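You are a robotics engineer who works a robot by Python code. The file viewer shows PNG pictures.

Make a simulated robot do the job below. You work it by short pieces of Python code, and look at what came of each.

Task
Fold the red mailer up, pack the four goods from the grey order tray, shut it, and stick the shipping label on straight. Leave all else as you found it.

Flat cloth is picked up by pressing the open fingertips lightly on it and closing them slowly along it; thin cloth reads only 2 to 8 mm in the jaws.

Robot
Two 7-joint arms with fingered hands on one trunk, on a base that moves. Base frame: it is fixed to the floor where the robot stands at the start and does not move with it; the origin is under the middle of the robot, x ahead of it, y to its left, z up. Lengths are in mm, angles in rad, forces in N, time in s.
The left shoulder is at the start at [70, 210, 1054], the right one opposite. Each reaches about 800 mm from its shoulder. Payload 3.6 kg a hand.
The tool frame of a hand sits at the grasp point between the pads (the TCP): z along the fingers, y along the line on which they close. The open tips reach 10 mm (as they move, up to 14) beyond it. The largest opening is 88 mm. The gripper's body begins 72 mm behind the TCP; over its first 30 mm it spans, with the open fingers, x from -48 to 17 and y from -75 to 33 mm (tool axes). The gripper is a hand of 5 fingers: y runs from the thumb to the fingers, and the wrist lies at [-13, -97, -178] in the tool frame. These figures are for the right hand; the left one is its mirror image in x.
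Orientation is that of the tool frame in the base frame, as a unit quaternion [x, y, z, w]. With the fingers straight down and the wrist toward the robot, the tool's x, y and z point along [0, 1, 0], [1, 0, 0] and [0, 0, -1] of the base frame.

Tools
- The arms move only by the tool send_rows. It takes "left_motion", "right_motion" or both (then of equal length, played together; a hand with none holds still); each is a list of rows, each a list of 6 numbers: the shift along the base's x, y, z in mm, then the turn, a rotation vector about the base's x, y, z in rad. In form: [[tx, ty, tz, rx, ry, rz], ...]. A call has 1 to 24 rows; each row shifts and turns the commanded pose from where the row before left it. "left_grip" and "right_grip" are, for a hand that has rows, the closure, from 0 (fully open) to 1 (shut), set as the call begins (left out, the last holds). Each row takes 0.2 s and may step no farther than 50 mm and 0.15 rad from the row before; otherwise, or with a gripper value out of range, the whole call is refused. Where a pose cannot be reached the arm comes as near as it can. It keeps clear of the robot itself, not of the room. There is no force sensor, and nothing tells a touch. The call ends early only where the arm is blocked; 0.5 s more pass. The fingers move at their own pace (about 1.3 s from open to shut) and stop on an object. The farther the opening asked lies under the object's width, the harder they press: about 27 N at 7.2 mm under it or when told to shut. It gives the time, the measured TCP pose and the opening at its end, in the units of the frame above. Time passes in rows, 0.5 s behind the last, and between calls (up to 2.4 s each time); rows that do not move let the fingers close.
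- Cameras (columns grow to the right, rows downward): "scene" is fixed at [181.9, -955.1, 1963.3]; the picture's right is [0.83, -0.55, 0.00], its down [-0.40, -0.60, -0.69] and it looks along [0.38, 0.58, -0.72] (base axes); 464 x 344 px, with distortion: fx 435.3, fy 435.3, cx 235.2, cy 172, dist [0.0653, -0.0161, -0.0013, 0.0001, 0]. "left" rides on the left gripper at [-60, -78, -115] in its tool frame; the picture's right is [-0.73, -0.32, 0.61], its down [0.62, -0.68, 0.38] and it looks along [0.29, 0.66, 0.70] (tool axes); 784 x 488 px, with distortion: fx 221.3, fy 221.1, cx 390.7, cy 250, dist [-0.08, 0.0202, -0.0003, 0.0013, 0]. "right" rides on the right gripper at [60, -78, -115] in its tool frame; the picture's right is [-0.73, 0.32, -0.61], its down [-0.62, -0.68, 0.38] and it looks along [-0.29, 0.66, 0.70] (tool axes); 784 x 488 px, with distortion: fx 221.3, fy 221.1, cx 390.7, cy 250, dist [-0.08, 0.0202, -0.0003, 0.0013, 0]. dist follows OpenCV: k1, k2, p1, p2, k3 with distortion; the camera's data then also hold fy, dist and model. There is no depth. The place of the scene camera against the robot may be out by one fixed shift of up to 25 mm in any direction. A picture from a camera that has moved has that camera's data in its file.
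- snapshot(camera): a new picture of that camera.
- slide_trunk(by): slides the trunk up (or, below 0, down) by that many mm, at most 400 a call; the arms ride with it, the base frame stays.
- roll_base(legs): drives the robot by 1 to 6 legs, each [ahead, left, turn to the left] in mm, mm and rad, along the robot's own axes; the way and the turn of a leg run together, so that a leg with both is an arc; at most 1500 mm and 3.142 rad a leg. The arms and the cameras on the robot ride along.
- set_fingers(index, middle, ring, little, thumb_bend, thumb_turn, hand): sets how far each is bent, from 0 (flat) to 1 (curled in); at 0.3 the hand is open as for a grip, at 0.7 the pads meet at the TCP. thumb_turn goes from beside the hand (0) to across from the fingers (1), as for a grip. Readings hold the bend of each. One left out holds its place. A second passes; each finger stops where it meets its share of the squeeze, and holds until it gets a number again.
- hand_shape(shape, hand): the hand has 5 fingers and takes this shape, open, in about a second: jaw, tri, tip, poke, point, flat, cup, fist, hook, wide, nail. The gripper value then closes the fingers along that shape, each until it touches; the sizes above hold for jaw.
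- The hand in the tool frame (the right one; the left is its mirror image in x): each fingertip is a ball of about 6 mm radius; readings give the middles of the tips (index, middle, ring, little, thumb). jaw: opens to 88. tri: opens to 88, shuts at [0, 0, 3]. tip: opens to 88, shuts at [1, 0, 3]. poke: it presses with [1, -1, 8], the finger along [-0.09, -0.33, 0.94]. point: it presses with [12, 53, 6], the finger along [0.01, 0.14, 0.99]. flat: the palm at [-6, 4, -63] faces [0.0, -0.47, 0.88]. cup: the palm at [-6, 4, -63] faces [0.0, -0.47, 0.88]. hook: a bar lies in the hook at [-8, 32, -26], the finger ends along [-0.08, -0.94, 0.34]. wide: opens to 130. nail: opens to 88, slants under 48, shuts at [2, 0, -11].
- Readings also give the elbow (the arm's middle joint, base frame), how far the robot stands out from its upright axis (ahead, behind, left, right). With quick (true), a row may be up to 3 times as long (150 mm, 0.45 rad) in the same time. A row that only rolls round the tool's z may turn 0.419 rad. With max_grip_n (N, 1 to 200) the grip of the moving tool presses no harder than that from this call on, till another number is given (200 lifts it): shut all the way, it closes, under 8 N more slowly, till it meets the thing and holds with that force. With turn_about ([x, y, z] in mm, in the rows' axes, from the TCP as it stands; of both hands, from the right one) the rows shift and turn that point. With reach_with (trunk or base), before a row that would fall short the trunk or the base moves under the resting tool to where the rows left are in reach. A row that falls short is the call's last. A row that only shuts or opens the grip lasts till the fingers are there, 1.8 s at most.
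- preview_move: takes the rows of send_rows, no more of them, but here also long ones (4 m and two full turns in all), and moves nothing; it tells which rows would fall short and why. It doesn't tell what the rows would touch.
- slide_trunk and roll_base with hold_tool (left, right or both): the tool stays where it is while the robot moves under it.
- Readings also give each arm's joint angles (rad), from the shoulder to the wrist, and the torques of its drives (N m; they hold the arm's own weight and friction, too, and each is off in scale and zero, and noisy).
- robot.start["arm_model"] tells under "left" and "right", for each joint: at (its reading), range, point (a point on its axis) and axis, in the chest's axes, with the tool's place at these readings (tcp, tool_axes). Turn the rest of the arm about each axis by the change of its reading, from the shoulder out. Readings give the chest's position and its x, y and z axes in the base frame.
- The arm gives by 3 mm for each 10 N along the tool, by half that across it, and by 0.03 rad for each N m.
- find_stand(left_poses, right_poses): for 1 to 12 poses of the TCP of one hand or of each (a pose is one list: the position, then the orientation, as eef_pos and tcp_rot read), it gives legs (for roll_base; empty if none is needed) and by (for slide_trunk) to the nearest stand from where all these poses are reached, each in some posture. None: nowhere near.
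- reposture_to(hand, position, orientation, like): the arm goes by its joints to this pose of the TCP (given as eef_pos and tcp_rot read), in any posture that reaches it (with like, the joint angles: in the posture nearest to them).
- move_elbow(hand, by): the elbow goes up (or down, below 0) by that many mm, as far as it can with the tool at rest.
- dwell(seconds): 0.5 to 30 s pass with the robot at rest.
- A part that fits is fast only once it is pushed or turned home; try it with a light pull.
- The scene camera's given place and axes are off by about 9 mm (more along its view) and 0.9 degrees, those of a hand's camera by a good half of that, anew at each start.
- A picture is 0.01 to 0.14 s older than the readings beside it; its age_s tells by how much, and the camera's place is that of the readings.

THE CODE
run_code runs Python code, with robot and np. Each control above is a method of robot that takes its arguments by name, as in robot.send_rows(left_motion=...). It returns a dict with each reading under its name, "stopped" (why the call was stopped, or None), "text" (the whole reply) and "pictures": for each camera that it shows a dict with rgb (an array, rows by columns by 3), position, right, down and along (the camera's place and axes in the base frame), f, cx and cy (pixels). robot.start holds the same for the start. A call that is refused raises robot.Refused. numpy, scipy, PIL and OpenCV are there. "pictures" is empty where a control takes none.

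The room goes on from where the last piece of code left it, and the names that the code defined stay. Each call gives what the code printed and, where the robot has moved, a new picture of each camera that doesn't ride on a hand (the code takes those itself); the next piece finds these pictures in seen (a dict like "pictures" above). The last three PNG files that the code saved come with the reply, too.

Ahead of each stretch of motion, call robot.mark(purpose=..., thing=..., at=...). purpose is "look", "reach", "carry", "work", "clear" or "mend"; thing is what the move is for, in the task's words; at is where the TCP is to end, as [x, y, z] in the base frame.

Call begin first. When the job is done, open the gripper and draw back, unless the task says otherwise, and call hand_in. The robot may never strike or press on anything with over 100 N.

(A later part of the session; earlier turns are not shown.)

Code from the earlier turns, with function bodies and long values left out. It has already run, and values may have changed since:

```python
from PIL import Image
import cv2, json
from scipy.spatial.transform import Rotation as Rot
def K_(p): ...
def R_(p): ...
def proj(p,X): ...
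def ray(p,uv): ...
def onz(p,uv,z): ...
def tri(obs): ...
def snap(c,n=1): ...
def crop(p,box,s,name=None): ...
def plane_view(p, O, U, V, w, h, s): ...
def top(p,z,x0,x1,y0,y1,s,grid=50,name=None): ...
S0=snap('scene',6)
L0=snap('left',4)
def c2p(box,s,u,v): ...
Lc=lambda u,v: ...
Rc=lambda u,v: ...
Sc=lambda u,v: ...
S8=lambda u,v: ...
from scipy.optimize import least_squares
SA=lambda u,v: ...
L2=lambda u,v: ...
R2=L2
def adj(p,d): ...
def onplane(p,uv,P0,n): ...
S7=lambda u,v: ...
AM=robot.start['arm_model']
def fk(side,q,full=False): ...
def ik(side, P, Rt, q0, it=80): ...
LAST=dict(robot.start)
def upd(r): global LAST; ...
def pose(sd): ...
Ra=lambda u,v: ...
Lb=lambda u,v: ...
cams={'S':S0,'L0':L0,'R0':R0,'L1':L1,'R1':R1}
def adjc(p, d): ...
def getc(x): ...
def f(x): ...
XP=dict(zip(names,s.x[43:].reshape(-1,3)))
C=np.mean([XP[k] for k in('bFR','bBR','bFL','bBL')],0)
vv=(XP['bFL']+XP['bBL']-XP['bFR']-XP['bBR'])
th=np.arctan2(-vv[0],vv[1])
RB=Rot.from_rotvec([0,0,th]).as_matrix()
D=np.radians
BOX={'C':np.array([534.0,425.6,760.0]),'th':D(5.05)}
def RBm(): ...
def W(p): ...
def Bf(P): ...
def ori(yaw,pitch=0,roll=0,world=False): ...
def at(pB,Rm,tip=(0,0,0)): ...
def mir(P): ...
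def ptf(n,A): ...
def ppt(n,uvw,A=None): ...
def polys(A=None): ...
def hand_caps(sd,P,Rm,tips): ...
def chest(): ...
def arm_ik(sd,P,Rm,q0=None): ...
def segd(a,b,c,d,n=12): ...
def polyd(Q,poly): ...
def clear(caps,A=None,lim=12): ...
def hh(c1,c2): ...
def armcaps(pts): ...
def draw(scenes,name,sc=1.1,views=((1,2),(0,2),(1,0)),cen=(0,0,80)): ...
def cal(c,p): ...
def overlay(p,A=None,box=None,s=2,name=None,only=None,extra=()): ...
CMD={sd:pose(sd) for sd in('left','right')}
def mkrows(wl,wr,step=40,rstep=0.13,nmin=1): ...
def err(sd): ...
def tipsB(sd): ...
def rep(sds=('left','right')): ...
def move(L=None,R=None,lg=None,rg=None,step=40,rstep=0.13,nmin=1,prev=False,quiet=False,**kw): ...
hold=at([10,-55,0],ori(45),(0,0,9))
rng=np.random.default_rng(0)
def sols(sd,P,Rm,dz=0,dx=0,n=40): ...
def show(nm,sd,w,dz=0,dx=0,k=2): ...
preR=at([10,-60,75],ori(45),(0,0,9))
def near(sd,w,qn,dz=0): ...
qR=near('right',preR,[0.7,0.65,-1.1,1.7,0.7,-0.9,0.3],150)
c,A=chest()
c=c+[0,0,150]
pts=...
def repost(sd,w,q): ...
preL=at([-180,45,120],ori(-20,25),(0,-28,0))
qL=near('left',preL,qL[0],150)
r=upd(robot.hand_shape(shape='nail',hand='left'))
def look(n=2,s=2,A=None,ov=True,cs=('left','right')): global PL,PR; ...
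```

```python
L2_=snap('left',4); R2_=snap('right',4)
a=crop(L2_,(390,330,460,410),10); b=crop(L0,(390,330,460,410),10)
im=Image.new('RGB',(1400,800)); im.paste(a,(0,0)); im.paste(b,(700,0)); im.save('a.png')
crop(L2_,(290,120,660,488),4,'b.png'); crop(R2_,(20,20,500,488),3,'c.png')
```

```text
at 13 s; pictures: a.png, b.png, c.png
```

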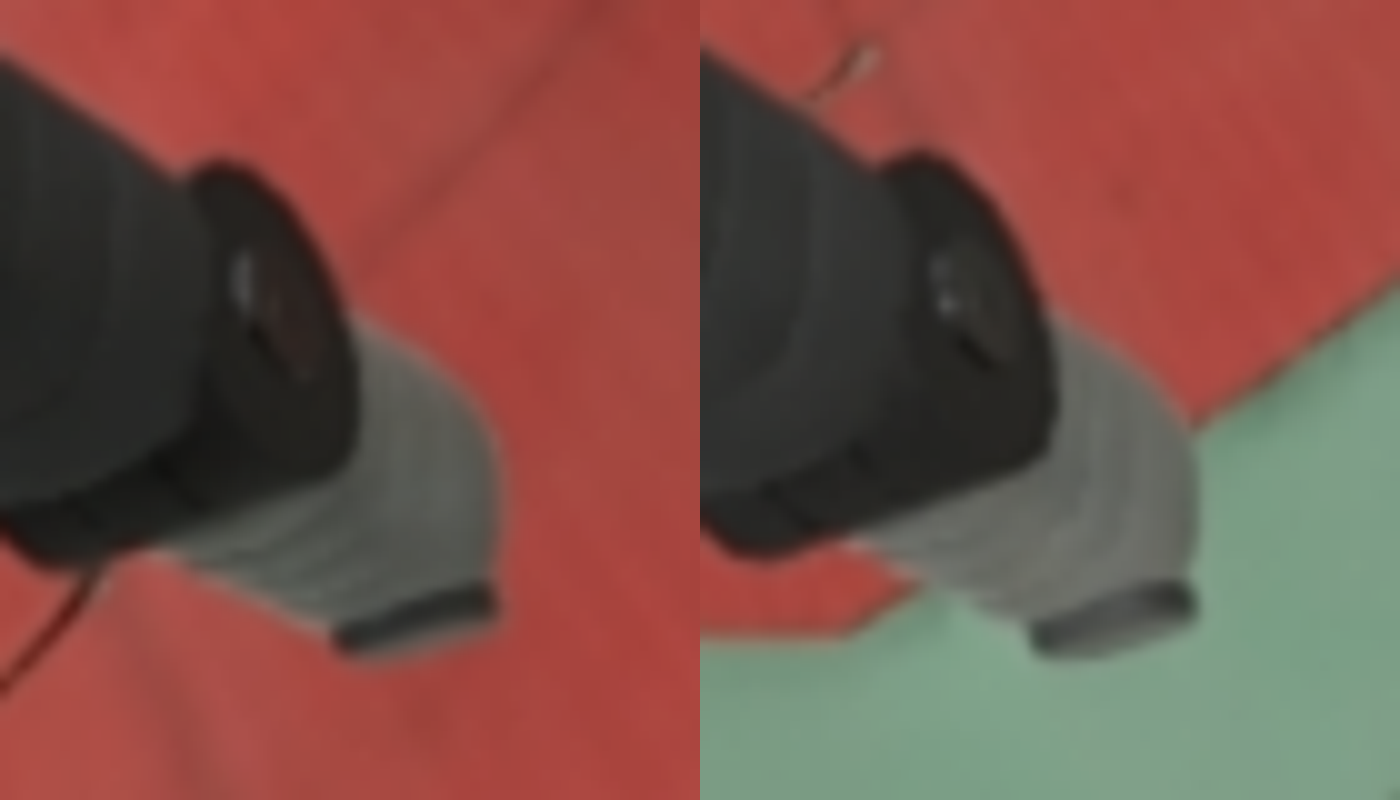

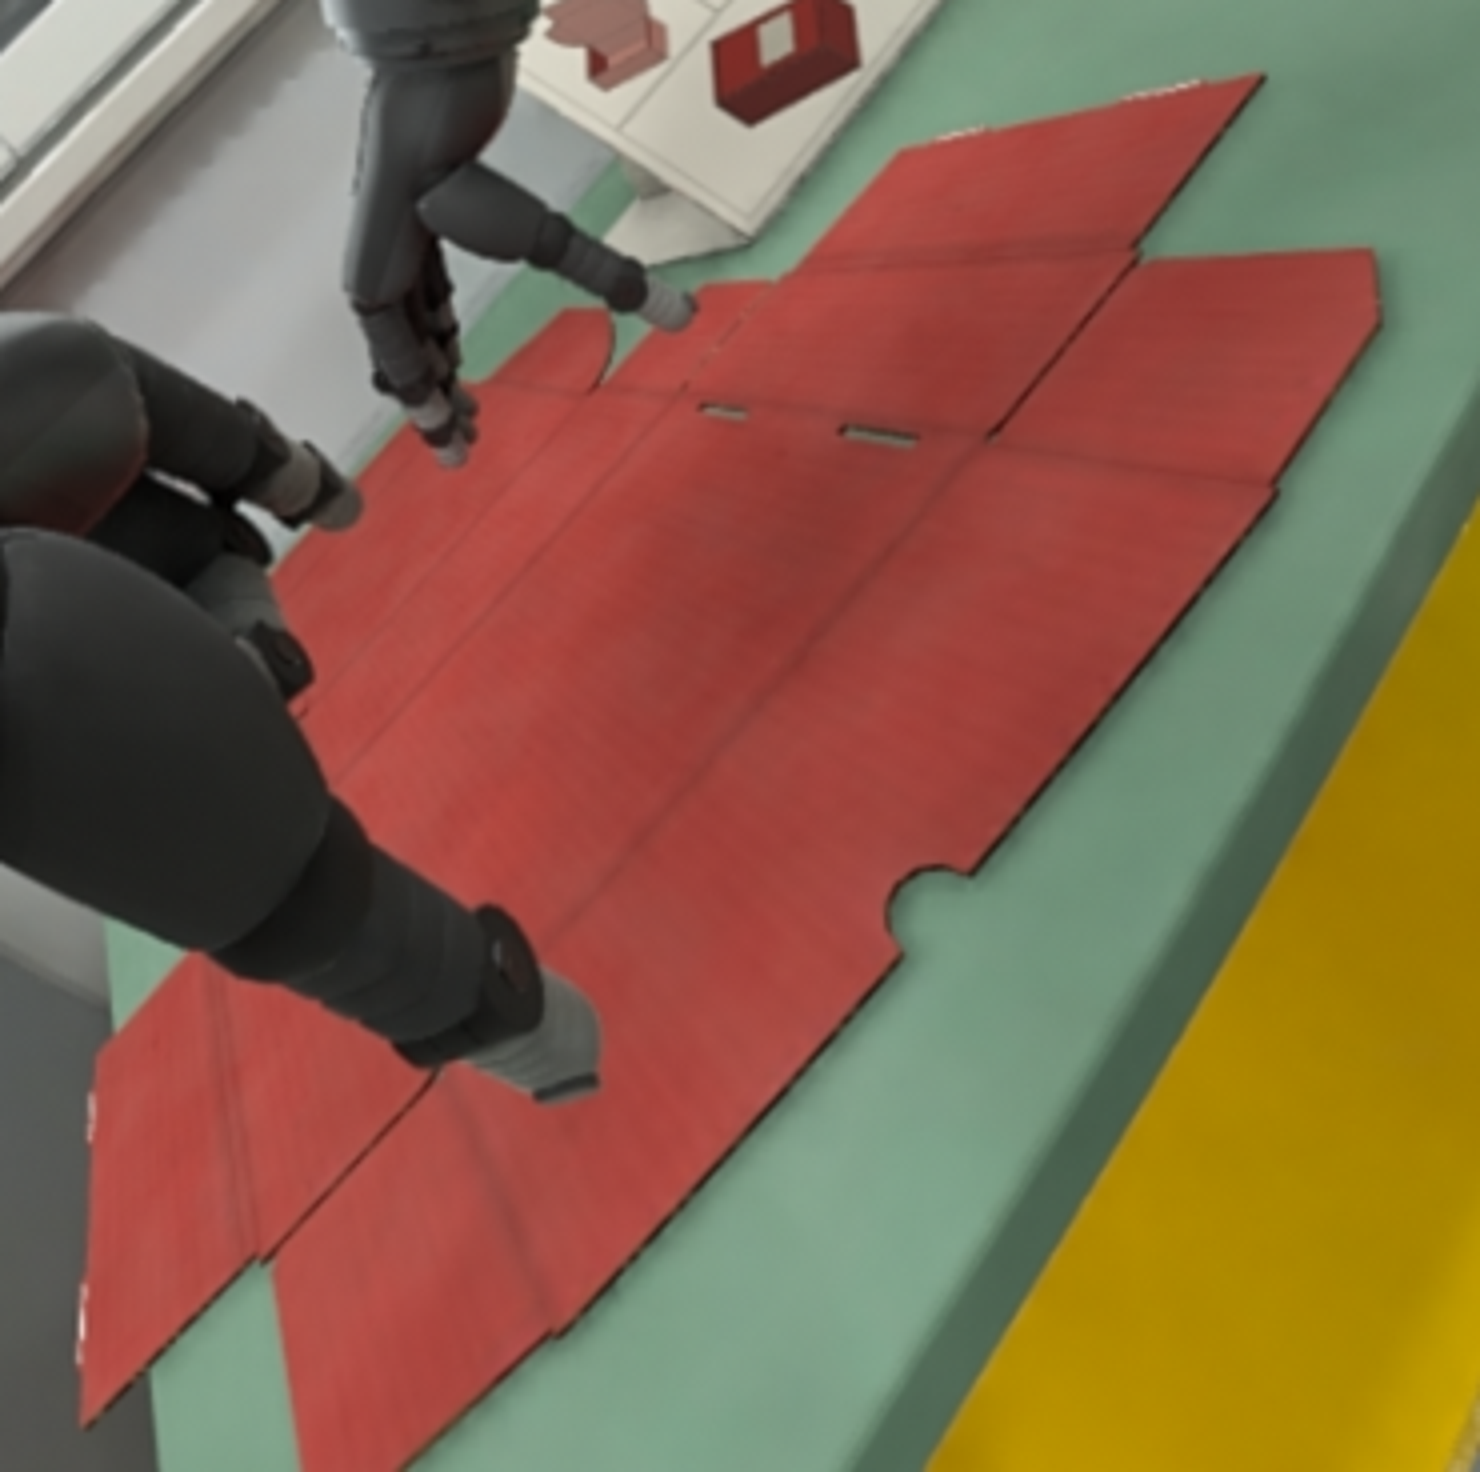

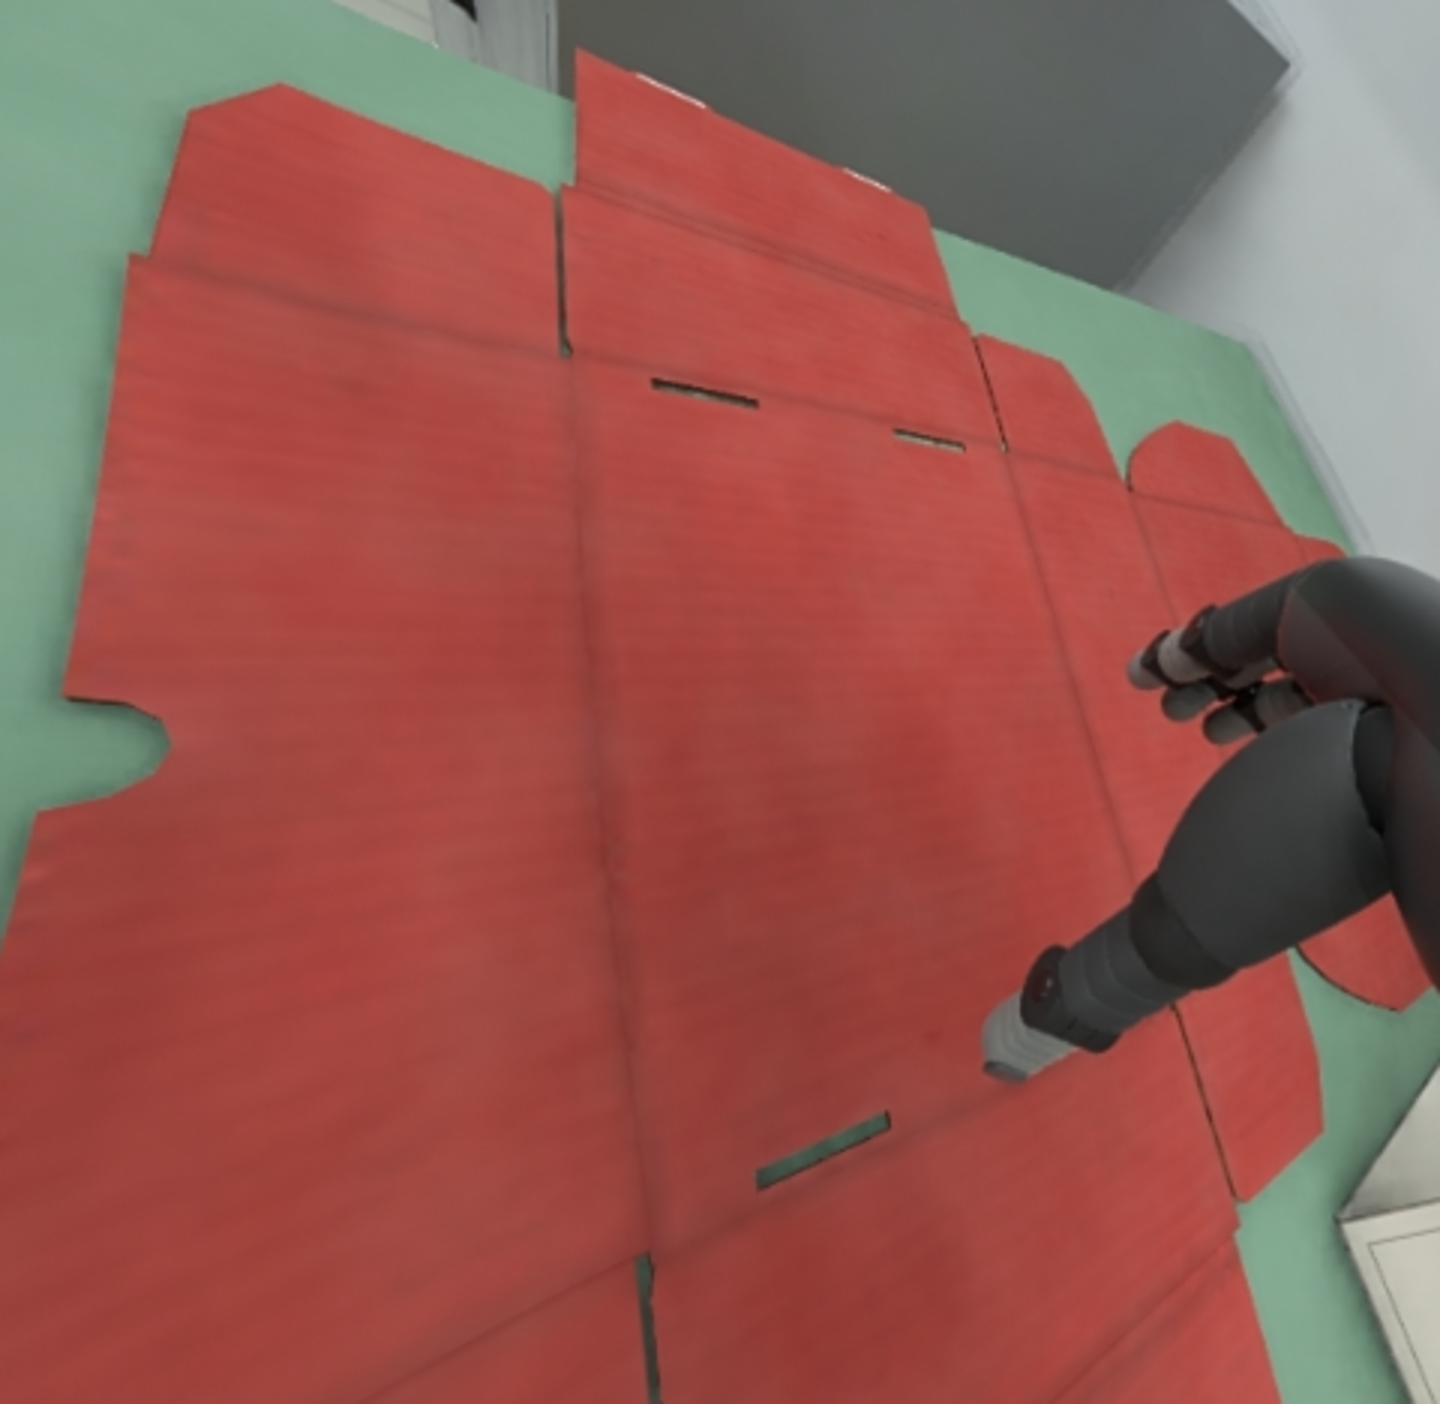

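```python
Lq=lambda u,v:c2p((290,120),4,u,v); Rq=lambda u,v:c2p((20,20),3,u,v)
add={'L2':{'bFR':Lq(988,437),'slRF':Lq(879,435),'slRB':Lq(722,411),'inRB':Lq(897,150),'inRF':Lq(1264,73),'outRF':Lq(1139,254),'fwR':Lq(1277,489),'fwL':Lq(558,1335),'earFR':Lq(1374,249),'earFR2':Lq(1381,320),'inLF':Lq(83,1428),'inLB':Lq(98,1052),'lidR':Lq(585,392),'cBL':Lq(752,238),'nR':Lq(973,872),'nL':Lq(901,952),'dustR':Lq(568,308)},
'R2':{'bFR':Rq(643,1254),'bFL':Rq(566,355),'bBL':Rq(1005,451),'slRF':Rq(823,1150),'slLF':Rq(705,392),'slLB':Rq(929,440),'inLF':Rq(577,47),'inLB':Rq(925,207),'fwL':Rq(128,253),'earFL':Rq(281,83),'earFL2':Rq(188,111),'earBL':Rq(1061,361),'earBL0':Rq(977,334),'lidL':Rq(1131,491),'dustL':Rq(1231,439),'dustL2':Rq(1177,421),'earBR':Rq(1323,1128),'dustR2':Rq(1398,1010),'cBL':Rq(1337,1218),'tBL':Rq(1247,343),'cabB':Rq(1291,64),'nL':Rq(62,695),'nR':Rq(35,812)}}
pts['nR']=(0,{'L0':Lc(703,894)}); pts['nL']=(0,{'L0':Lc(646,935)})
for c,d in add.items():
    for n,uv in d.items(): pts[n][1][c]=uv
cams.update(L2=L2_,R2=R2_)
HC=['L0','R0','L1','R1','L2','R2']
def BA():
    names=list(pts); X0=np.array([tri([(cams[c],uv) for c,uv in pts[n][1].items()])[0] for n in names]); o=19+6*len(HC)
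    ob={c:([i for i,n in enumerate(names) if c in pts[n][1]],np.array([pts[n][1][c] for n in names if c in pts[n][1]])) for c in ['S']+HC}
    fl=[i for i,n in enumerate(names) if pts[n][0]]
    def getc(x):
        cs={'S':adj(S0,x[:6])}
        for j,c in enumerate(HC): cs[c]=adj(adjc(cams[c],x[6:12] if c[0]=='L' else x[12:18]),x[19+6*j:25+6*j])
        return cs
    def f(x):
        cs=getc(x); X=x[o:].reshape(-1,3)
        r=[((proj(cs[c],X[i])-uv)/0.5).ravel() for c,(i,uv) in ob.items()]+[(X[fl,2]-x[18])/.3]
        r+=[x[0:3]/12,x[3:6]/0.009,x[6:9]/3,x[9:12]/0.005,x[12:15]/3,x[15:18]/0.005]
        for j in range(len(HC)): r+=[x[19+6*j:22+6*j]/1.2,x[22+6*j:25+6*j]/0.002]
        return np.concatenate(r)
    s=least_squares(f,np.r_[np.zeros(18),760,np.zeros(6*len(HC)),X0.ravel()])
    cov=np.linalg.inv(s.jac.T@s.jac); print(s.x[:18].reshape(3,6),s.x[18],'+-',np.sqrt(cov[18,18]),s.cost); print(s.x[19:o].reshape(-1,6))
    return s,dict(zip(names,s.x[o:].reshape(-1,3))),getc(s.x)
s,XP,CS=BA()
C=np.mean([XP[k] for k in('bFR','bBR','bFL','bBL')],0); vv=(XP['bFL']+XP['bBL']-XP['bFR']-XP['bBR']); th=np.arctan2(-vv[0],vv[1]); print(C,np.degrees(th))
RB=Rot.from_rotvec([0,0,th]).as_matrix()
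for n in XP: print(n,XP[n].round(1),(RB.T@(XP[n]-C)).round(1))
```

```text
Traceback (most recent call last):
  File "code15", line 5, in <module>
    pts['nR']=(0,{'L0':Lc(703,894)}); pts['nL']=(0,{'L0':Lc(646,935)})
    ~~~^^^^^^
IndexError: only integers, slices (`:`), ellipsis (`...`), numpy.newaxis (`None`) and integer or boolean arrays are valid indices
at 13 s; pictures: none, as the robot has not moved
```

```python
OBS={
'bFR':(1,{'L0':Lc(797,521),'R1':Ra(713,993),'S':SA(517,682)}),
'bBR':(1,{'L0':Lc(524,325),'R1':Ra(1108,766),'S':SA(806,530)}),
'bFL':(1,{'L0':Lc(309,939),'L1':Lb(1022,597),'S':SA(281,412)}),
'bBL':(1,{'L0':Lc(174,676),'L1':Lb(626,417),'R1':Ra(638,303),'S':SA(563,290)}),
'slRF':(1,{'L0':Lc(705,471),'R1':Ra(822,915),'S':SA(585,637)}),
'slRB':(1,{'L0':Lc(564,373),'R1':Ra(1024,800),'S':SA(733,562)}),
'slLF':(1,{'L0':Lc(277,857),'L1':Lb(915,533),'S':SA(356,388)}),
'slLB':(1,{'L0':Lc(206,720),'L1':Lb(712,443),'R1':Ra(510,313),'S':SA(503,325)}),
'inRB':(0,{'L0':Lc(795,70),'R0':Rc(90,268),'R1':Ra(1365,1034),'S':SA(973,720)}),
'inRF':(0,{'L0':Lc(1160,168),'R1':Ra(1127,1306),'S':SA(700,868)}),
'outRF':(0,{'L0':Lc(978,358),'R1':Ra(921,1166)}),
'inLF':(0,{'L0':Lc(57,1124),'L1':Lb(507,887),'S':SA(161,258)}),
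'inLB':(0,{'L1':Lb(306,679),'S':SA(414,150)}),
'fwR':(0,{'L0':Lc(988,664),'R1':Ra(406,1171),'S':SA(378,748)}),
'fwL':(0,{'L1':Lb(1368,726)}),
'earFR':(0,{'L0':Lc(1145,453),'R1':Ra(735,1303),'S':SA(480,826)}),
'earFR2':(0,{'L0':Lc(1118,538),'R1':Ra(612,1279)}),
'earFL':(0,{'L0':Lc(236,1174),'L1':Lb(917,867),'S':SA(112,387)}),
'earFL2':(0,{'L0':Lc(302,1174),'L1':Lb(1052,845)}),
'lidR':(0,{'L0':Lc(428,276),'R1':Ra(1215,688),'S':SA(928,462)}),
'lidL':(0,{'L1':Lb(527,352),'R1':Ra(848,314),'S':SA(697,246)}),
'earBR':(0,{'L0':Lc(560,175),'R1':Ra(1312,828),'S':SA(990,568)}),
'earBL':(0,{'L0':Lc(58,690),'L1':Lb(393,492),'R1':Ra(632,140),'S':SA(590,184)}),
'earBL0':(0,{'L1':Lb(461,535),'R1':Ra(444,108)}),
'dustR':(0,{'L0':Lc(393,129),'R1':Ra(1439,692)}),
'dustR2':(0,{'L0':Lc(443,152),'R1':Ra(1383,734)}),
'dustL':(0,{'L1':Lb(281,380),'R1':Ra(973,199),'S':SA(830,99)}),
'dustL2':(0,{'L1':Lb(333,410),'R1':Ra(870,192)}),
'tuckR':(0,{'L0':Lc(292,203),'R1':Ra(1382,588)}),
'tFL':(0,{'L0':L2(792,932),'L1':Lb(1035,1186),'S':Sc(154,410)}),
'tBL':(0,{'L1':Lb(57,484),'R1':Ra(940,21),'S':Sc(500,234)}),
'cBL':(0,{'L0':Lc(612,131),'R0':Rc(40,68),'R1':Ra(1348,882),'S':S8(48,643)}),
'cBR':(0,{'R0':Rc(1113,851),'R1':R2(938,660),'S':S8(672,1112),'L2':L2(1139,127)}),
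'cTR':(0,{'R0':Rc(1537,242),'S':S8(945,505),'L2':L2(940,28)}),
'cTL':(0,{'L0':L2(734,17),'R1':R2(907,182),'S':S8(246,77)}),
'cabF':(0,{'L0':L2(470,857),'L1':L2(806,466),'S':S7(408,540)}),
'cabB':(0,{'L1':L2(682,255),'S':S7(992,283)}),
'nR':(0,{'L0':Lc(703,894)}),'nL':(0,{'L0':Lc(646,935)})}
for c,d in add.items():
    for n,uv in d.items(): OBS[n][1][c]=uv
cams.update(L2=L2_,R2=R2_)
HC=['L0','R0','L1','R1','L2','R2']
def BA(pts):
    names=list(pts); X0=np.array([tri([(cams[c],uv) for c,uv in pts[n][1].items()])[0] for n in names]); o=19+6*len(HC)
    ob={c:([i for i,n in enumerate(names) if c in pts[n][1]],np.array([pts[n][1][c] for n in names if c in pts[n][1]])) for c in ['S']+HC}
    fl=[i for i,n in enumerate(names) if pts[n][0]]
    def getc(x):
        cs={'S':adj(S0,x[:6])}
        for j,c in enumerate(HC): cs[c]=adj(adjc(cams[c],x[6:12] if c[0]=='L' else x[12:18]),x[19+6*j:25+6*j])
        return cs
    def f(x):
        cs=getc(x); X=x[o:].reshape(-1,3)
        r=[((proj(cs[c],X[i])-uv)/0.5).ravel() for c,(i,uv) in ob.items()]+[(X[fl,2]-x[18])/.3]
        r+=[x[0:3]/12,x[3:6]/0.009,x[6:9]/3,x[9:12]/0.005,x[12:15]/3,x[15:18]/0.005]
        for j in range(len(HC)): r+=[x[19+6*j:22+6*j]/1.2,x[22+6*j:25+6*j]/0.002]
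        return np.concatenate(r)
    s=least_squares(f,np.r_[np.zeros(18),760,np.zeros(6*len(HC)),X0.ravel()])
    cov=np.linalg.inv(s.jac.T@s.jac); print(s.x[:18].reshape(3,6),s.x[18],'+-',np.sqrt(cov[18,18]),s.cost); print(s.x[19:o].reshape(-1,6))
    return s,dict(zip(names,s.x[o:].reshape(-1,3))),getc(s.x)
sol,XP,CS=BA(OBS)
C=np.mean([XP[k] for k in('bFR','bBR','bFL','bBL')],0); vv=(XP['bFL']+XP['bBL']-XP['bFR']-XP['bBR']); th=np.arctan2(-vv[0],vv[1]); print(C,np.degrees(th))
RB=Rot.from_rotvec([0,0,th]).as_matrix()
for n in XP: print(n,XP[n].round(1),(RB.T@(XP[n]-C)).round(1))
```

```text
[[-11.821  11.453   5.487   0.007  -0.001   0.004]
 [  1.49    0.022   8.269   0.001  -0.002   0.004]
 [ -1.111  -1.199  -6.305  -0.     -0.     -0.001]] 762.1250210866806 +- 2.068014339318484 98.74241037209364
[[ 0.93  -0.216  1.05   0.002  0.001 -0.001]
 [ 0.312 -0.02   0.026 -0.    -0.    -0.   ]
 [-0.811  0.407 -0.987 -0.001 -0.002  0.002]
 [-0.732 -0.117  0.247  0.     0.001  0.002]
 [ 0.927 -0.384 -0.785 -0.     0.    -0.001]
 [-0.508  0.216  0.394  0.001 -0.    -0.001]]
[532.477 426.238 762.119] 5.123200556080115
bFR [460.9 296.1 762.2] [ -82.9 -123.2    0. ]
bBR [626.2 309.4 762.2] [  82.9 -124.7    0.1]
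bFL [438.5 541.9 762.2] [-83.3 123.6   0. ]
bBL [604.4 557.5 762. ] [ 83.3 124.3  -0.2]
slRF [500.  303.8 762.1] [ -43.3 -119.1   -0. ]
slRB [586.2 312.3 762. ] [  43.4 -118.3   -0.1]
slLF [478.2 541.5 762.3] [-43.8 119.6   0.1]
slLB [564.2 549.4 762.1] [ 42.6 119.8   0. ]
inRB [635.2 148.3 761.1] [  77.5 -286.    -1. ]
inRF [483.7 134.8 761.4] [ -74.6 -286.    -0.7]
outRF [469.7 215.8 759.9] [ -81.3 -203.9   -2.2]
inLF [431.2 704.4 762.1] [-76.  286.1  -0. ]
inLB [582.3 719.3 761.2] [ 75.8 287.5  -0.9]
fwR [385.8 289.9 760.4] [-158.3 -122.7   -1.7]
fwL [362.6 534.6 761.4] [-159.5  123.1   -0.8]
earFR [410.3 214.7 760.5] [-140.6 -199.8   -1.6]
earFR2 [395.5 238.7 760.7] [-153.2 -174.6   -1.4]
earFL [373.8 612.1 762.3] [-141.4  199.3    0.2]
earFL2 [363.4 587.1 761.3] [-154.   175.3   -0.8]
lidR [702.6 324.3 763.2] [ 160.3 -116.8    1. ]
lidL [682.9 556.2 761.3] [161.5 116.   -0.8]
earBR [692.8 241.  761.3] [ 143.1 -198.8   -0.9]
earBL [656.  638.8 761.3] [142.  200.6  -0.8]
earBL0 [601.7 632.6 761.7] [ 87.3 199.3  -0.4]
dustR [835.3 270.6 761.6] [ 287.7 -182.    -0.5]
dustR2 [776.7 265.7 761.3] [ 229.  -181.7   -0.8]
dustL [803.3 636.  760.8] [288.5 184.7  -1.3]
dustL2 [744.5 629.8 761.8] [229.4 183.8  -0.3]
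tuckR [862.5 346.  759.4] [ 321.5 -109.4   -2.7]
tFL [286.6 644.2 757.4] [-225.5  239.1   -4.7]
tBL [890.2 777.4 757.1] [387.6 317.8  -5.1]
cBL [685.4 210.3 763.3] [ 133.  -228.7    1.2]
cBR [ 769.9 -201.3  763.2] [ 180.5 -646.2    1.1]
cTR [ 917.2 -170.3 1022.3] [ 329.9 -628.5  260.2]
cTL [ 831.6  239.4 1023.7] [ 281.3 -212.8  261.6]
cabF [412.8 833.4 900.5] [-82.8 416.2 138.4]
cabB [854.9 931.1 895.4] [366.2 474.  133.3]
nR [374.5 401.2 761.6] [-159.6  -10.9   -0.6]
nL [372.7 423.7 761.9] [-159.3   11.7   -0.2]
at 13 s; pictures: none, as the robot has not moved
```

```python
BOX['C']=np.array([532.6,426.2,761.5]); BOX['th']=D(5.1)
dS=sol.x[:6]; mL=sol.x[6:12]; mR=sol.x[12:18]
def state(sd): return np.array(LAST[sd+'_joint angles']),np.array(LAST[sd+'_joint torques'])
def force(sd,s0):
    q,t=state(sd); P,Rm,pp,ax=fk(sd,q,True); J=np.cross(ax,(P-pp)/1000).T
    wt=1/np.array([.3,.3,.2,.2,.06,.06,.04]); F=-np.linalg.lstsq((J*wt).T,(t-s0[1])*wt,rcond=None)[0]
    A=RBm().T@chest()[1]
    return (A@F).round(1),(A@(P-fk(sd,s0[0])[0])).round(1)
robot.mark(purpose='reach',thing='red mailer',at=W([10,-55,8]).round().tolist())
move(L=[at([-182,55,40],ori(-12,25),(0,-26,0)),at([-178,55,22],ori(-12,25),(0,-26,0))],R=[at([10,-56,25],ori(45),(0,0,9)),at([10,-55,6],ori(45),(0,0,9))],lg=0.55,rg=1.0,step=22,nmin=3)
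print(LAST['left_fingertips'],LAST['left_bend'],LAST['right_fingertips']); print(tipsB('left'),tipsB('right'))
look(ov=False)
```

```text
left B [-155.2   49.1   32.3] err [-0.2 -1.  -0.7] [ 0.   0.  -0.2] open 40.1 q [-0.469, 0.216, -0.428, 2.155, -0.248, -0.578, 0.265]
right B [ 10.5 -55.6  15.7] err [ 0.5 -0.6  0.7] [-0.  -0.1  0.1] open 6.1 q [0.66, 0.524, -1.093, 1.59, 0.637, -0.888, 0.295]
[[-0.6, 25.1, -12.0], [8.4, -2.5, -39.2], [21.0, -6.0, -47.3], [29.6, -6.8, -51.7], [-1.0, -25.7, -12.0]] [0.6, 0.93, 0.95, 0.96, 0.39, 1.0] [[4.6, 5.2, 4.3], [-9.3, 8.0, 3.6], [-23.3, 7.8, 0.7], [-35.8, 16.8, -10.4], [-0.4, -12.9, 2.4]]
[[-138.    44.7   53.8]
 [-171.8   61.3   66.8]
 [-175.5   75.    72.7]
 [-176.2   83.9   76.3]
 [-183.1   54.1   32.3]] [[ 10.9 -48.6  11.4]
 [ 22.7 -56.4  12.1]
 [ 32.5 -66.5  15. ]
 [ 47.7 -68.9  26.2]
 [  1.7 -65.   13.3]]
at 16 s; pictures: scene, l.png, r.png
```

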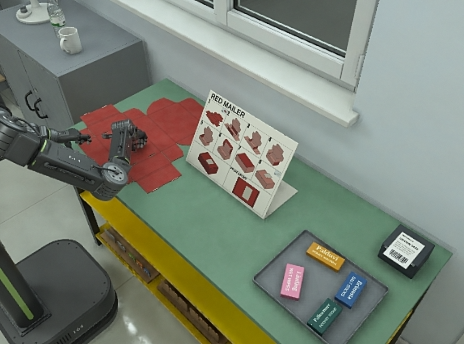

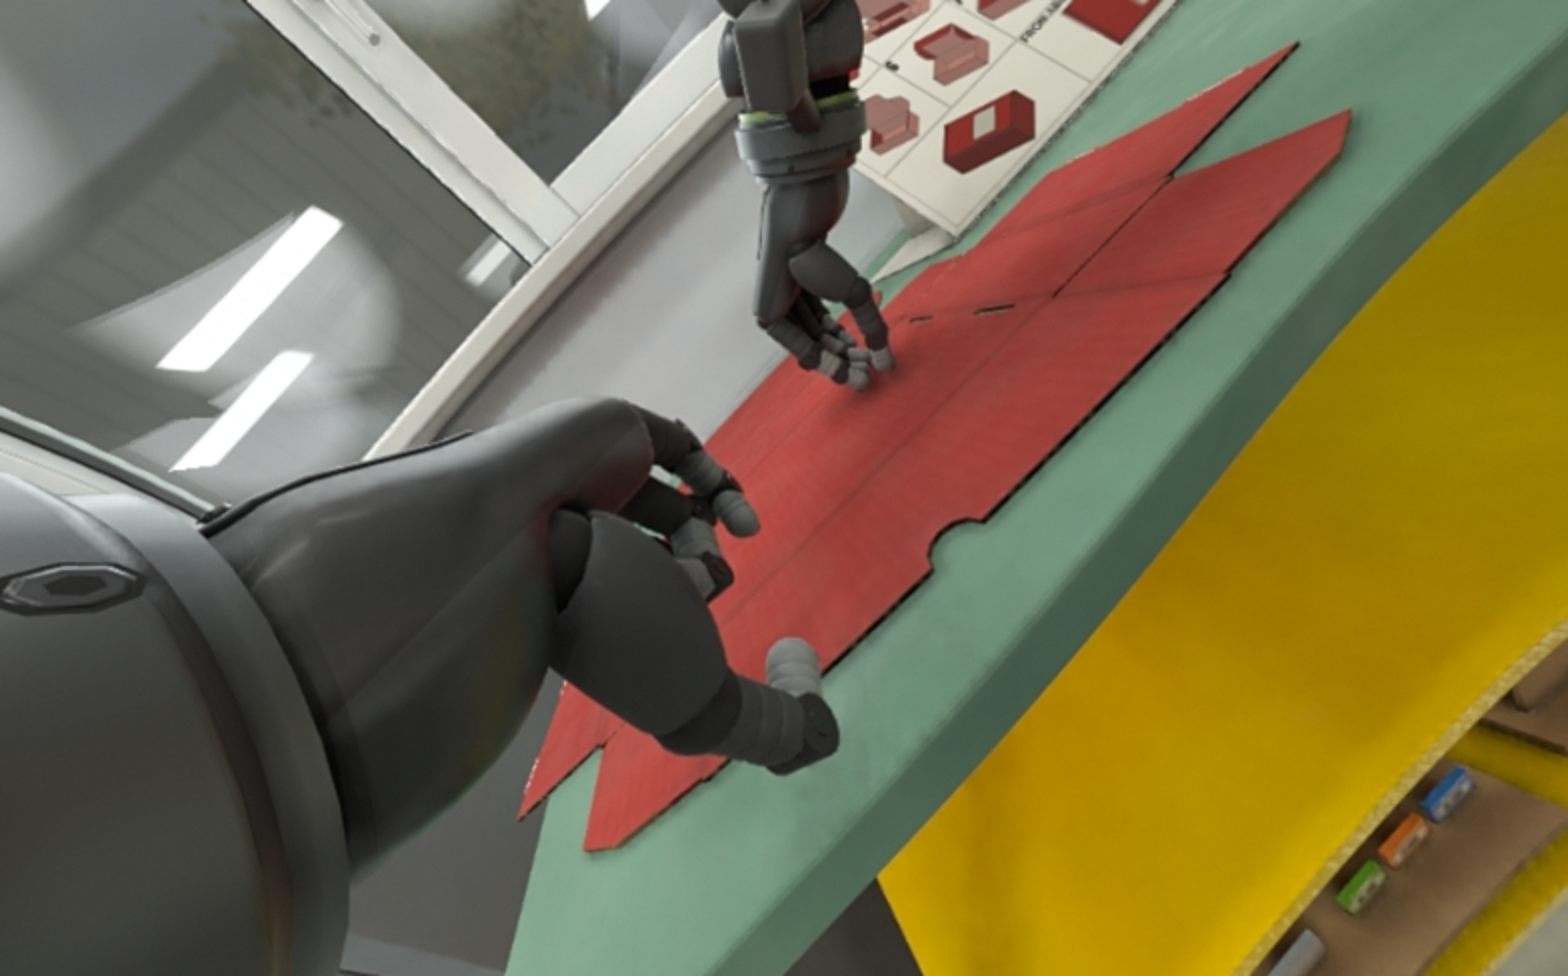

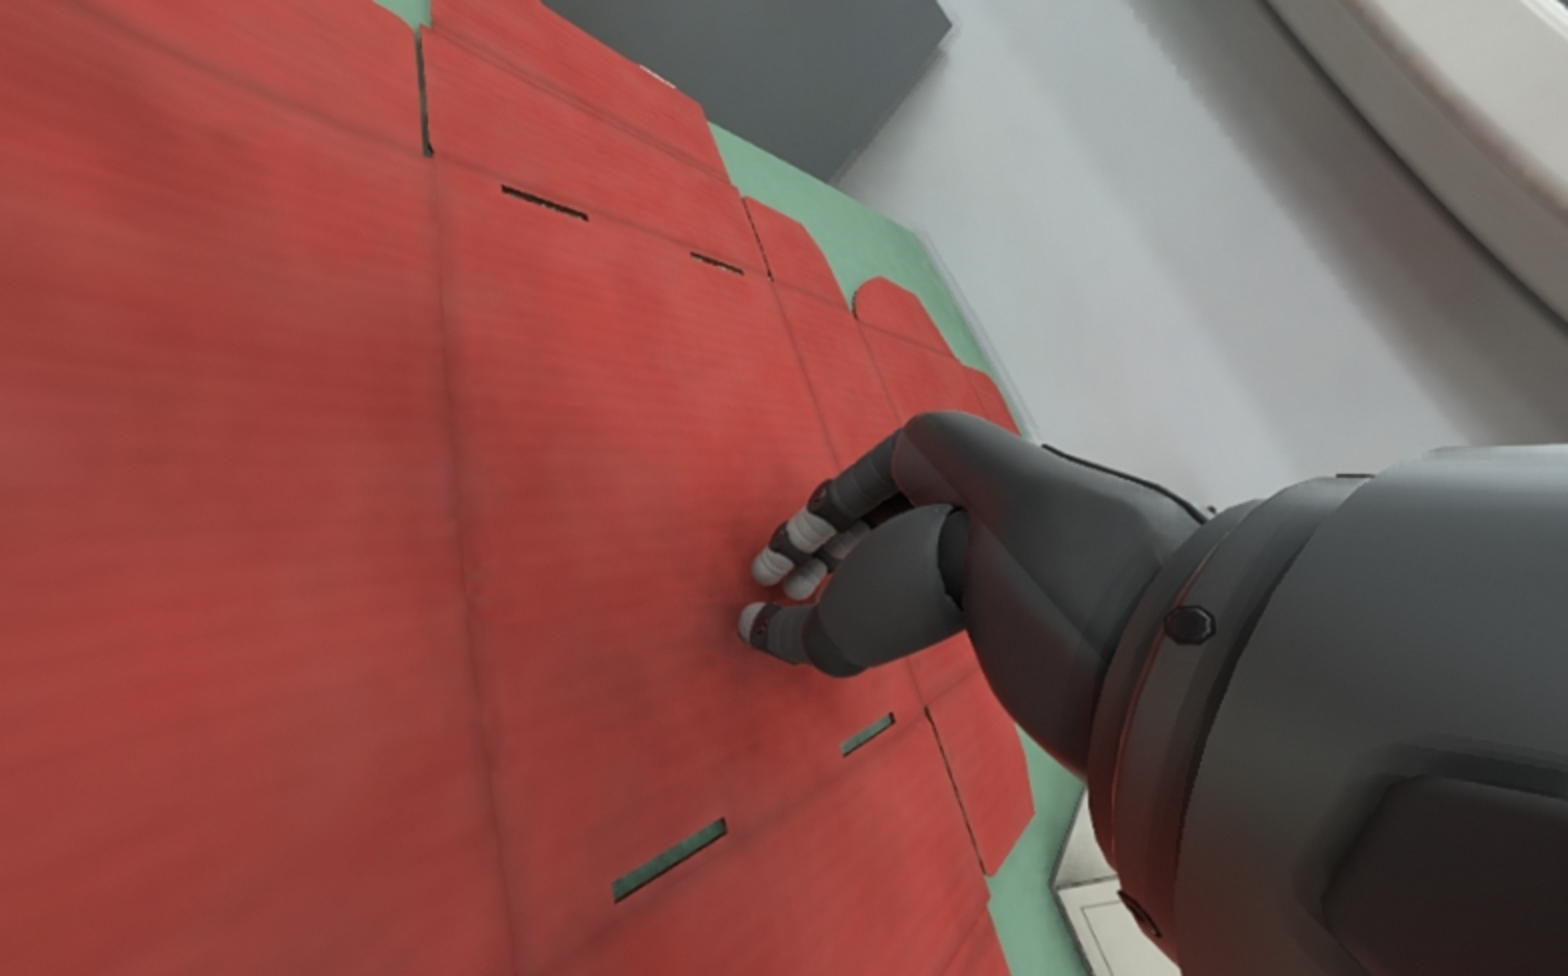

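```python
Pn=snap('left',4); Pt,Rt=pose('left')
a=np.array(crop(Pn,(320,290,440,410),8))
for t in LAST['left_fingertips']:
    uv=proj(Pn,Pt+Rt@np.array(t))[0]; cv2.circle(a,(int((uv[0]-320+.5)*8),int((uv[1]-290+.5)*8)),4,(0,255,255),-1)
    uv=proj(cal('left',Pn),Pt+Rt@np.array(t))[0]; cv2.circle(a,(int((uv[0]-320+.5)*8),int((uv[1]-290+.5)*8)),4,(255,255,0),-1)
Image.fromarray(a).save('a.png')
for xo in(-7,-8): print('IP',[(Rt.T@(onplane(p_,[L2(822,738)],Pt+Rt[:,0]*xo,Rt[:,0])[0]-Pt)).round(1) for p_ in(Pn,cal('left',Pn))])
P0,R0m=np.array(robot.start['left_eef_pos']),Rot.from_quat(robot.start['left_tcp_rot']).as_matrix()
print('IP open',[(R0m.T@(onplane(p_,[L2(835,718)],P0+R0m[:,0]*-7.5,R0m[:,0])[0]-P0)).round(1) for p_ in(L0,cal('left',L0))])
crop(Pn,(350,40,470,210),7,'b.png')
```

```text
IP [array([ -7. , -55.3, -24.8]), array([ -7. , -50.8, -21.1])]
IP [array([ -8. , -55.7, -26.5]), array([ -8. , -51.2, -22.8])]
IP open [array([ -7.5, -51.3, -16.1]), array([ -7.5, -47. , -12.7])]
at 16 s; pictures: a.png, b.png
```

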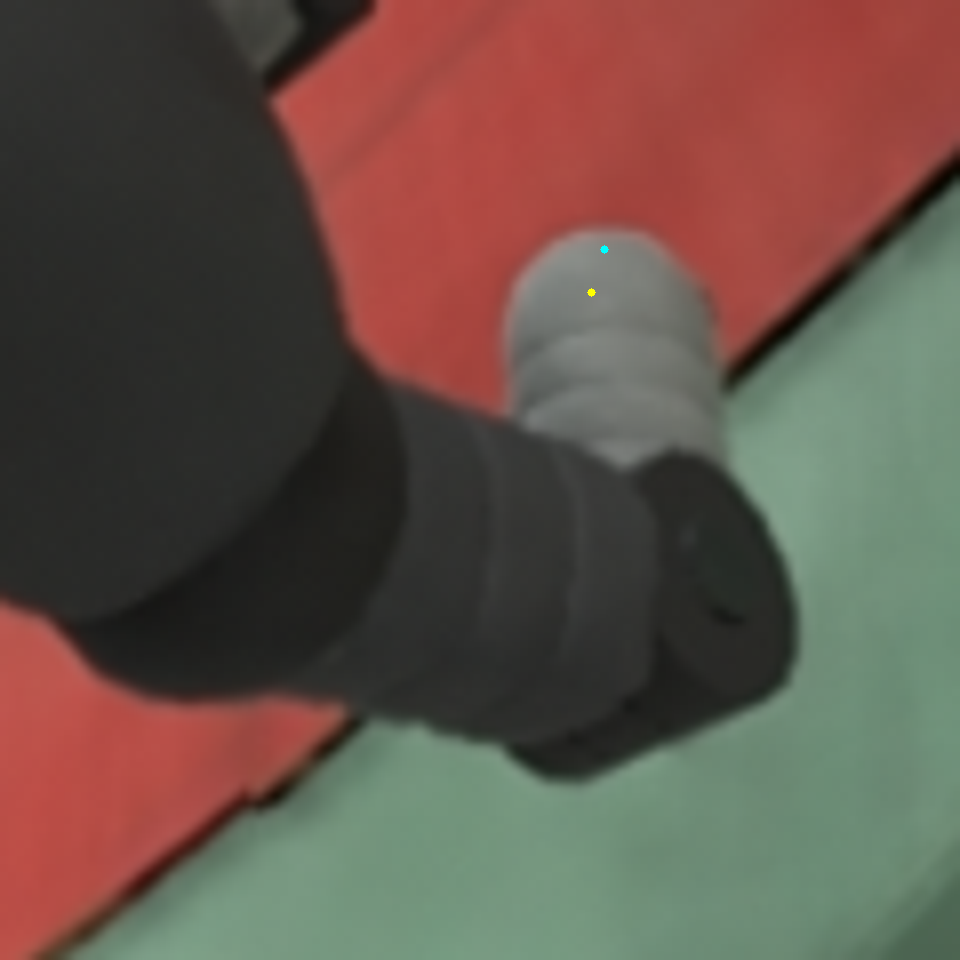

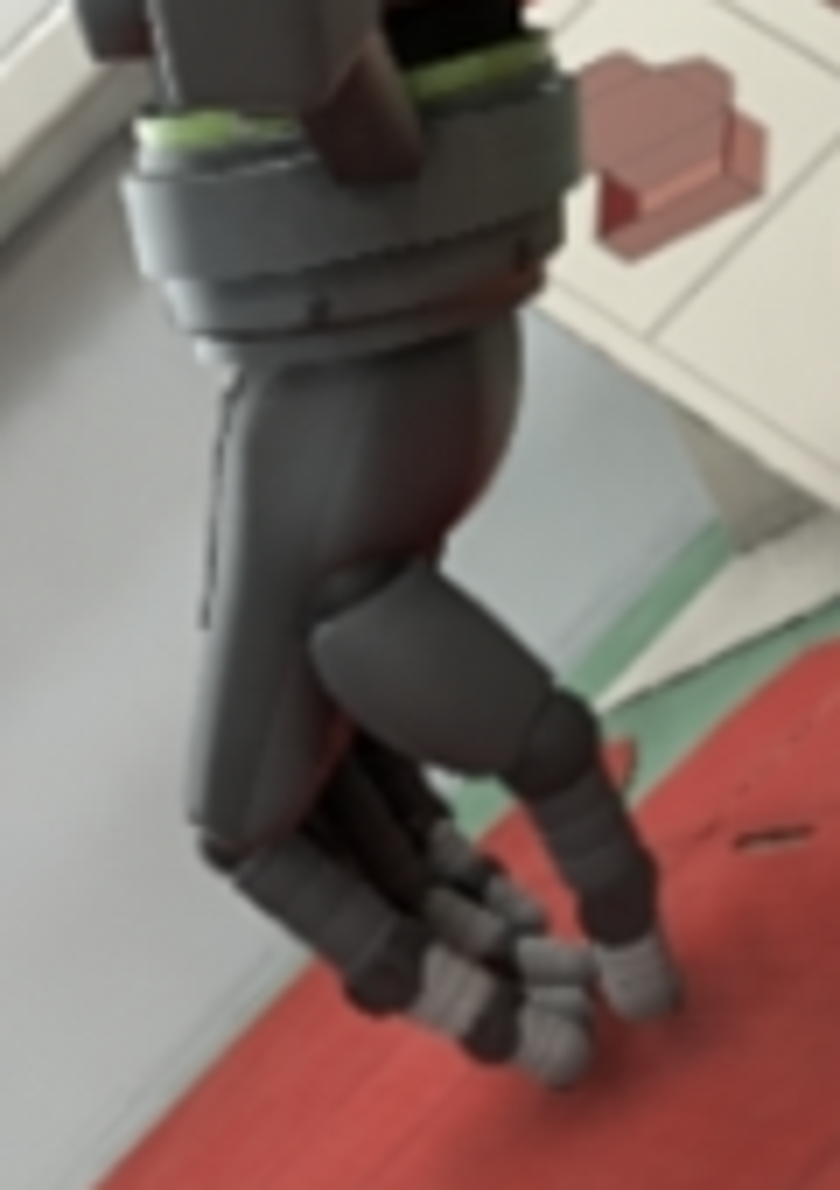

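```python
def shift(sd,d): return (CMD[sd][0]+RBm()@np.array(d,float),CMD[sd][1])
TH=(-1,-25.7,-12)
robot.mark(purpose='reach',thing='red mailer front wall',at=at([-173,55,5],ori(-12,10),TH)[0].round().tolist())
move(L=[at([-173,55,11],ori(-12,10),TH)],R=[shift('right',[0,0,-2.5])],nmin=4)
s0={sd:state(sd) for sd in('left','right')}; print(tipsB('left')[[0,4]],tipsB('right')[[0,4]])
doneL=doneR=False
for i in range(6):
    move(L=None if doneL else [shift('left',[0,0,-2])],R=None if doneR else [shift('right',[0,0,-2.5])],quiet=True)
    FL,dl=force('left',s0['left']); FR,dr=force('right',s0['right'])
    print(i,'L',FL,dl,LAST['left_fingertips'][4],tipsB('left')[4],'R',FR,dr,LAST['right_fingertips'][0],tipsB('right')[0])
    doneL=doneL or FL[2]>2.0; doneR=doneR or FR[2]>7
    if doneL and doneR: break
look(ov=False,cs=()); crop(PL,(330,130,560,420),4,'l.png')
```

```text
left B [-147.8   51.3    2.6] err [-1.8  1.1 -1. ] [ 0.  -0.2 -0.1] open 40.1 q [-0.312, 0.201, -0.463, 2.093, -0.131, -0.913, 0.218]
right B [ 10.2 -56.4  14.9] err [ 0.2 -1.4  2.4] [-0.  -0.1  0.1] open 0.2 q [0.656, 0.524, -1.093, 1.587, 0.634, -0.885, 0.295]
[[-125.9   46.    18.8]
 [-174.8   56.1    9.9]] [[  6.8 -53.4  12.6]
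 [ 12.1 -57.1  14.5]]
0 L [-1.4  0.4  1.3] [-0.4  0.9 -2.3] [-1.0, -25.7, -12.0] [-173.8   55.2    8.4] R [-0.4 -1.   1.2] [ 0.1  1.7 -2.2] [4.6, -0.3, 2.3] [  5.9 -51.1   8.7]
1 L [-2.2  0.8  2.1] [ 0.8  0.8 -3.6] [-1.0, -25.7, -12.0] [-173.5   56.1    7.4] R [-0.5  0.2  3.5] [ 0.8  1.4 -2.8] [4.6, -0.3, 2.3] [  5.9 -51.2   8.3]
2 L [-1.5  0.4  1.6] [ 0.7  0.9 -4. ] [-1.0, -25.7, -12.0] [-173.5   55.9    7.4] R [ 0.2 -1.   8.6] [ 1.6  1.3 -3.5] [4.6, -0.3, 2.3] [  7.2 -51.3   7.8]
at 19 s; pictures: scene, l.png
```

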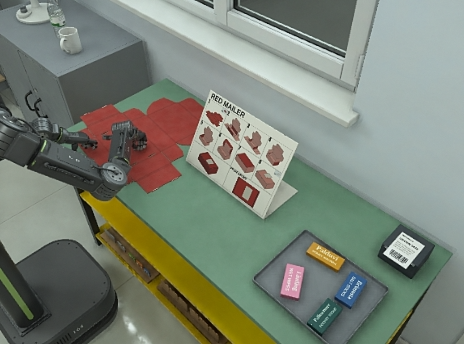

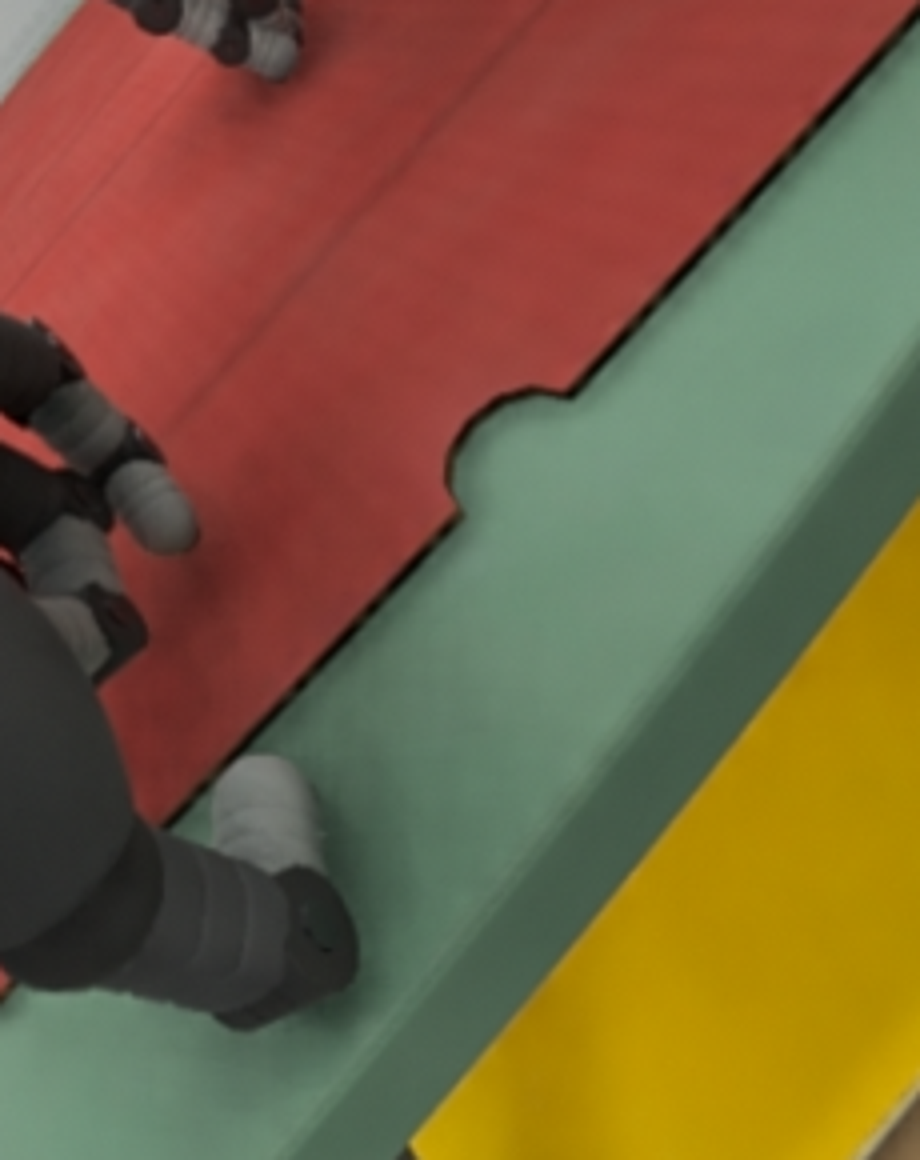

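```python
for i in range(4):
    move(L=[shift('left',[0,0,-1.7])],quiet=True)
    FL,dl=force('left',s0['left']); print(i,'L',FL,dl,LAST['left_fingertips'][4],tipsB('left')[4],LAST['left_joint torques'])
    if FL[2]>3.8: break
print('cmd tip',Bf(CMD['left'][0]+CMD['left'][1]@np.array(TH)))
look(ov=False,cs=()); crop(PL,(330,130,560,420),4,'l.png')
```

```text
0 L [-1.2  0.4  1.7] [ 1.3  0.7 -5.6] [-1.0, -25.7, -12.0] [-173.5   55.2    5.4] [2.44, -1.37, 0.26, 5.11, 0.03, 0.48, 0.0]
1 L [-0.2  0.5  3.2] [ 0.7  0.9 -6.1] [-0.1, -26.1, -11.9] [-174.2   57.5    5.2] [0.86, -0.66, 0.06, 4.33, 0.12, 0.25, -0.01]
2 L [-2.7  1.4  8. ] [ 1.4  0.5 -6.1] [-0.1, -26.1, -11.9] [-174.    57.4    5.2] [0.93, -0.88, 0.11, 2.71, 0.21, -0.01, -0.01]
cmd tip [-173.    55.     1.9]
at 20 s; pictures: scene, l.png
```

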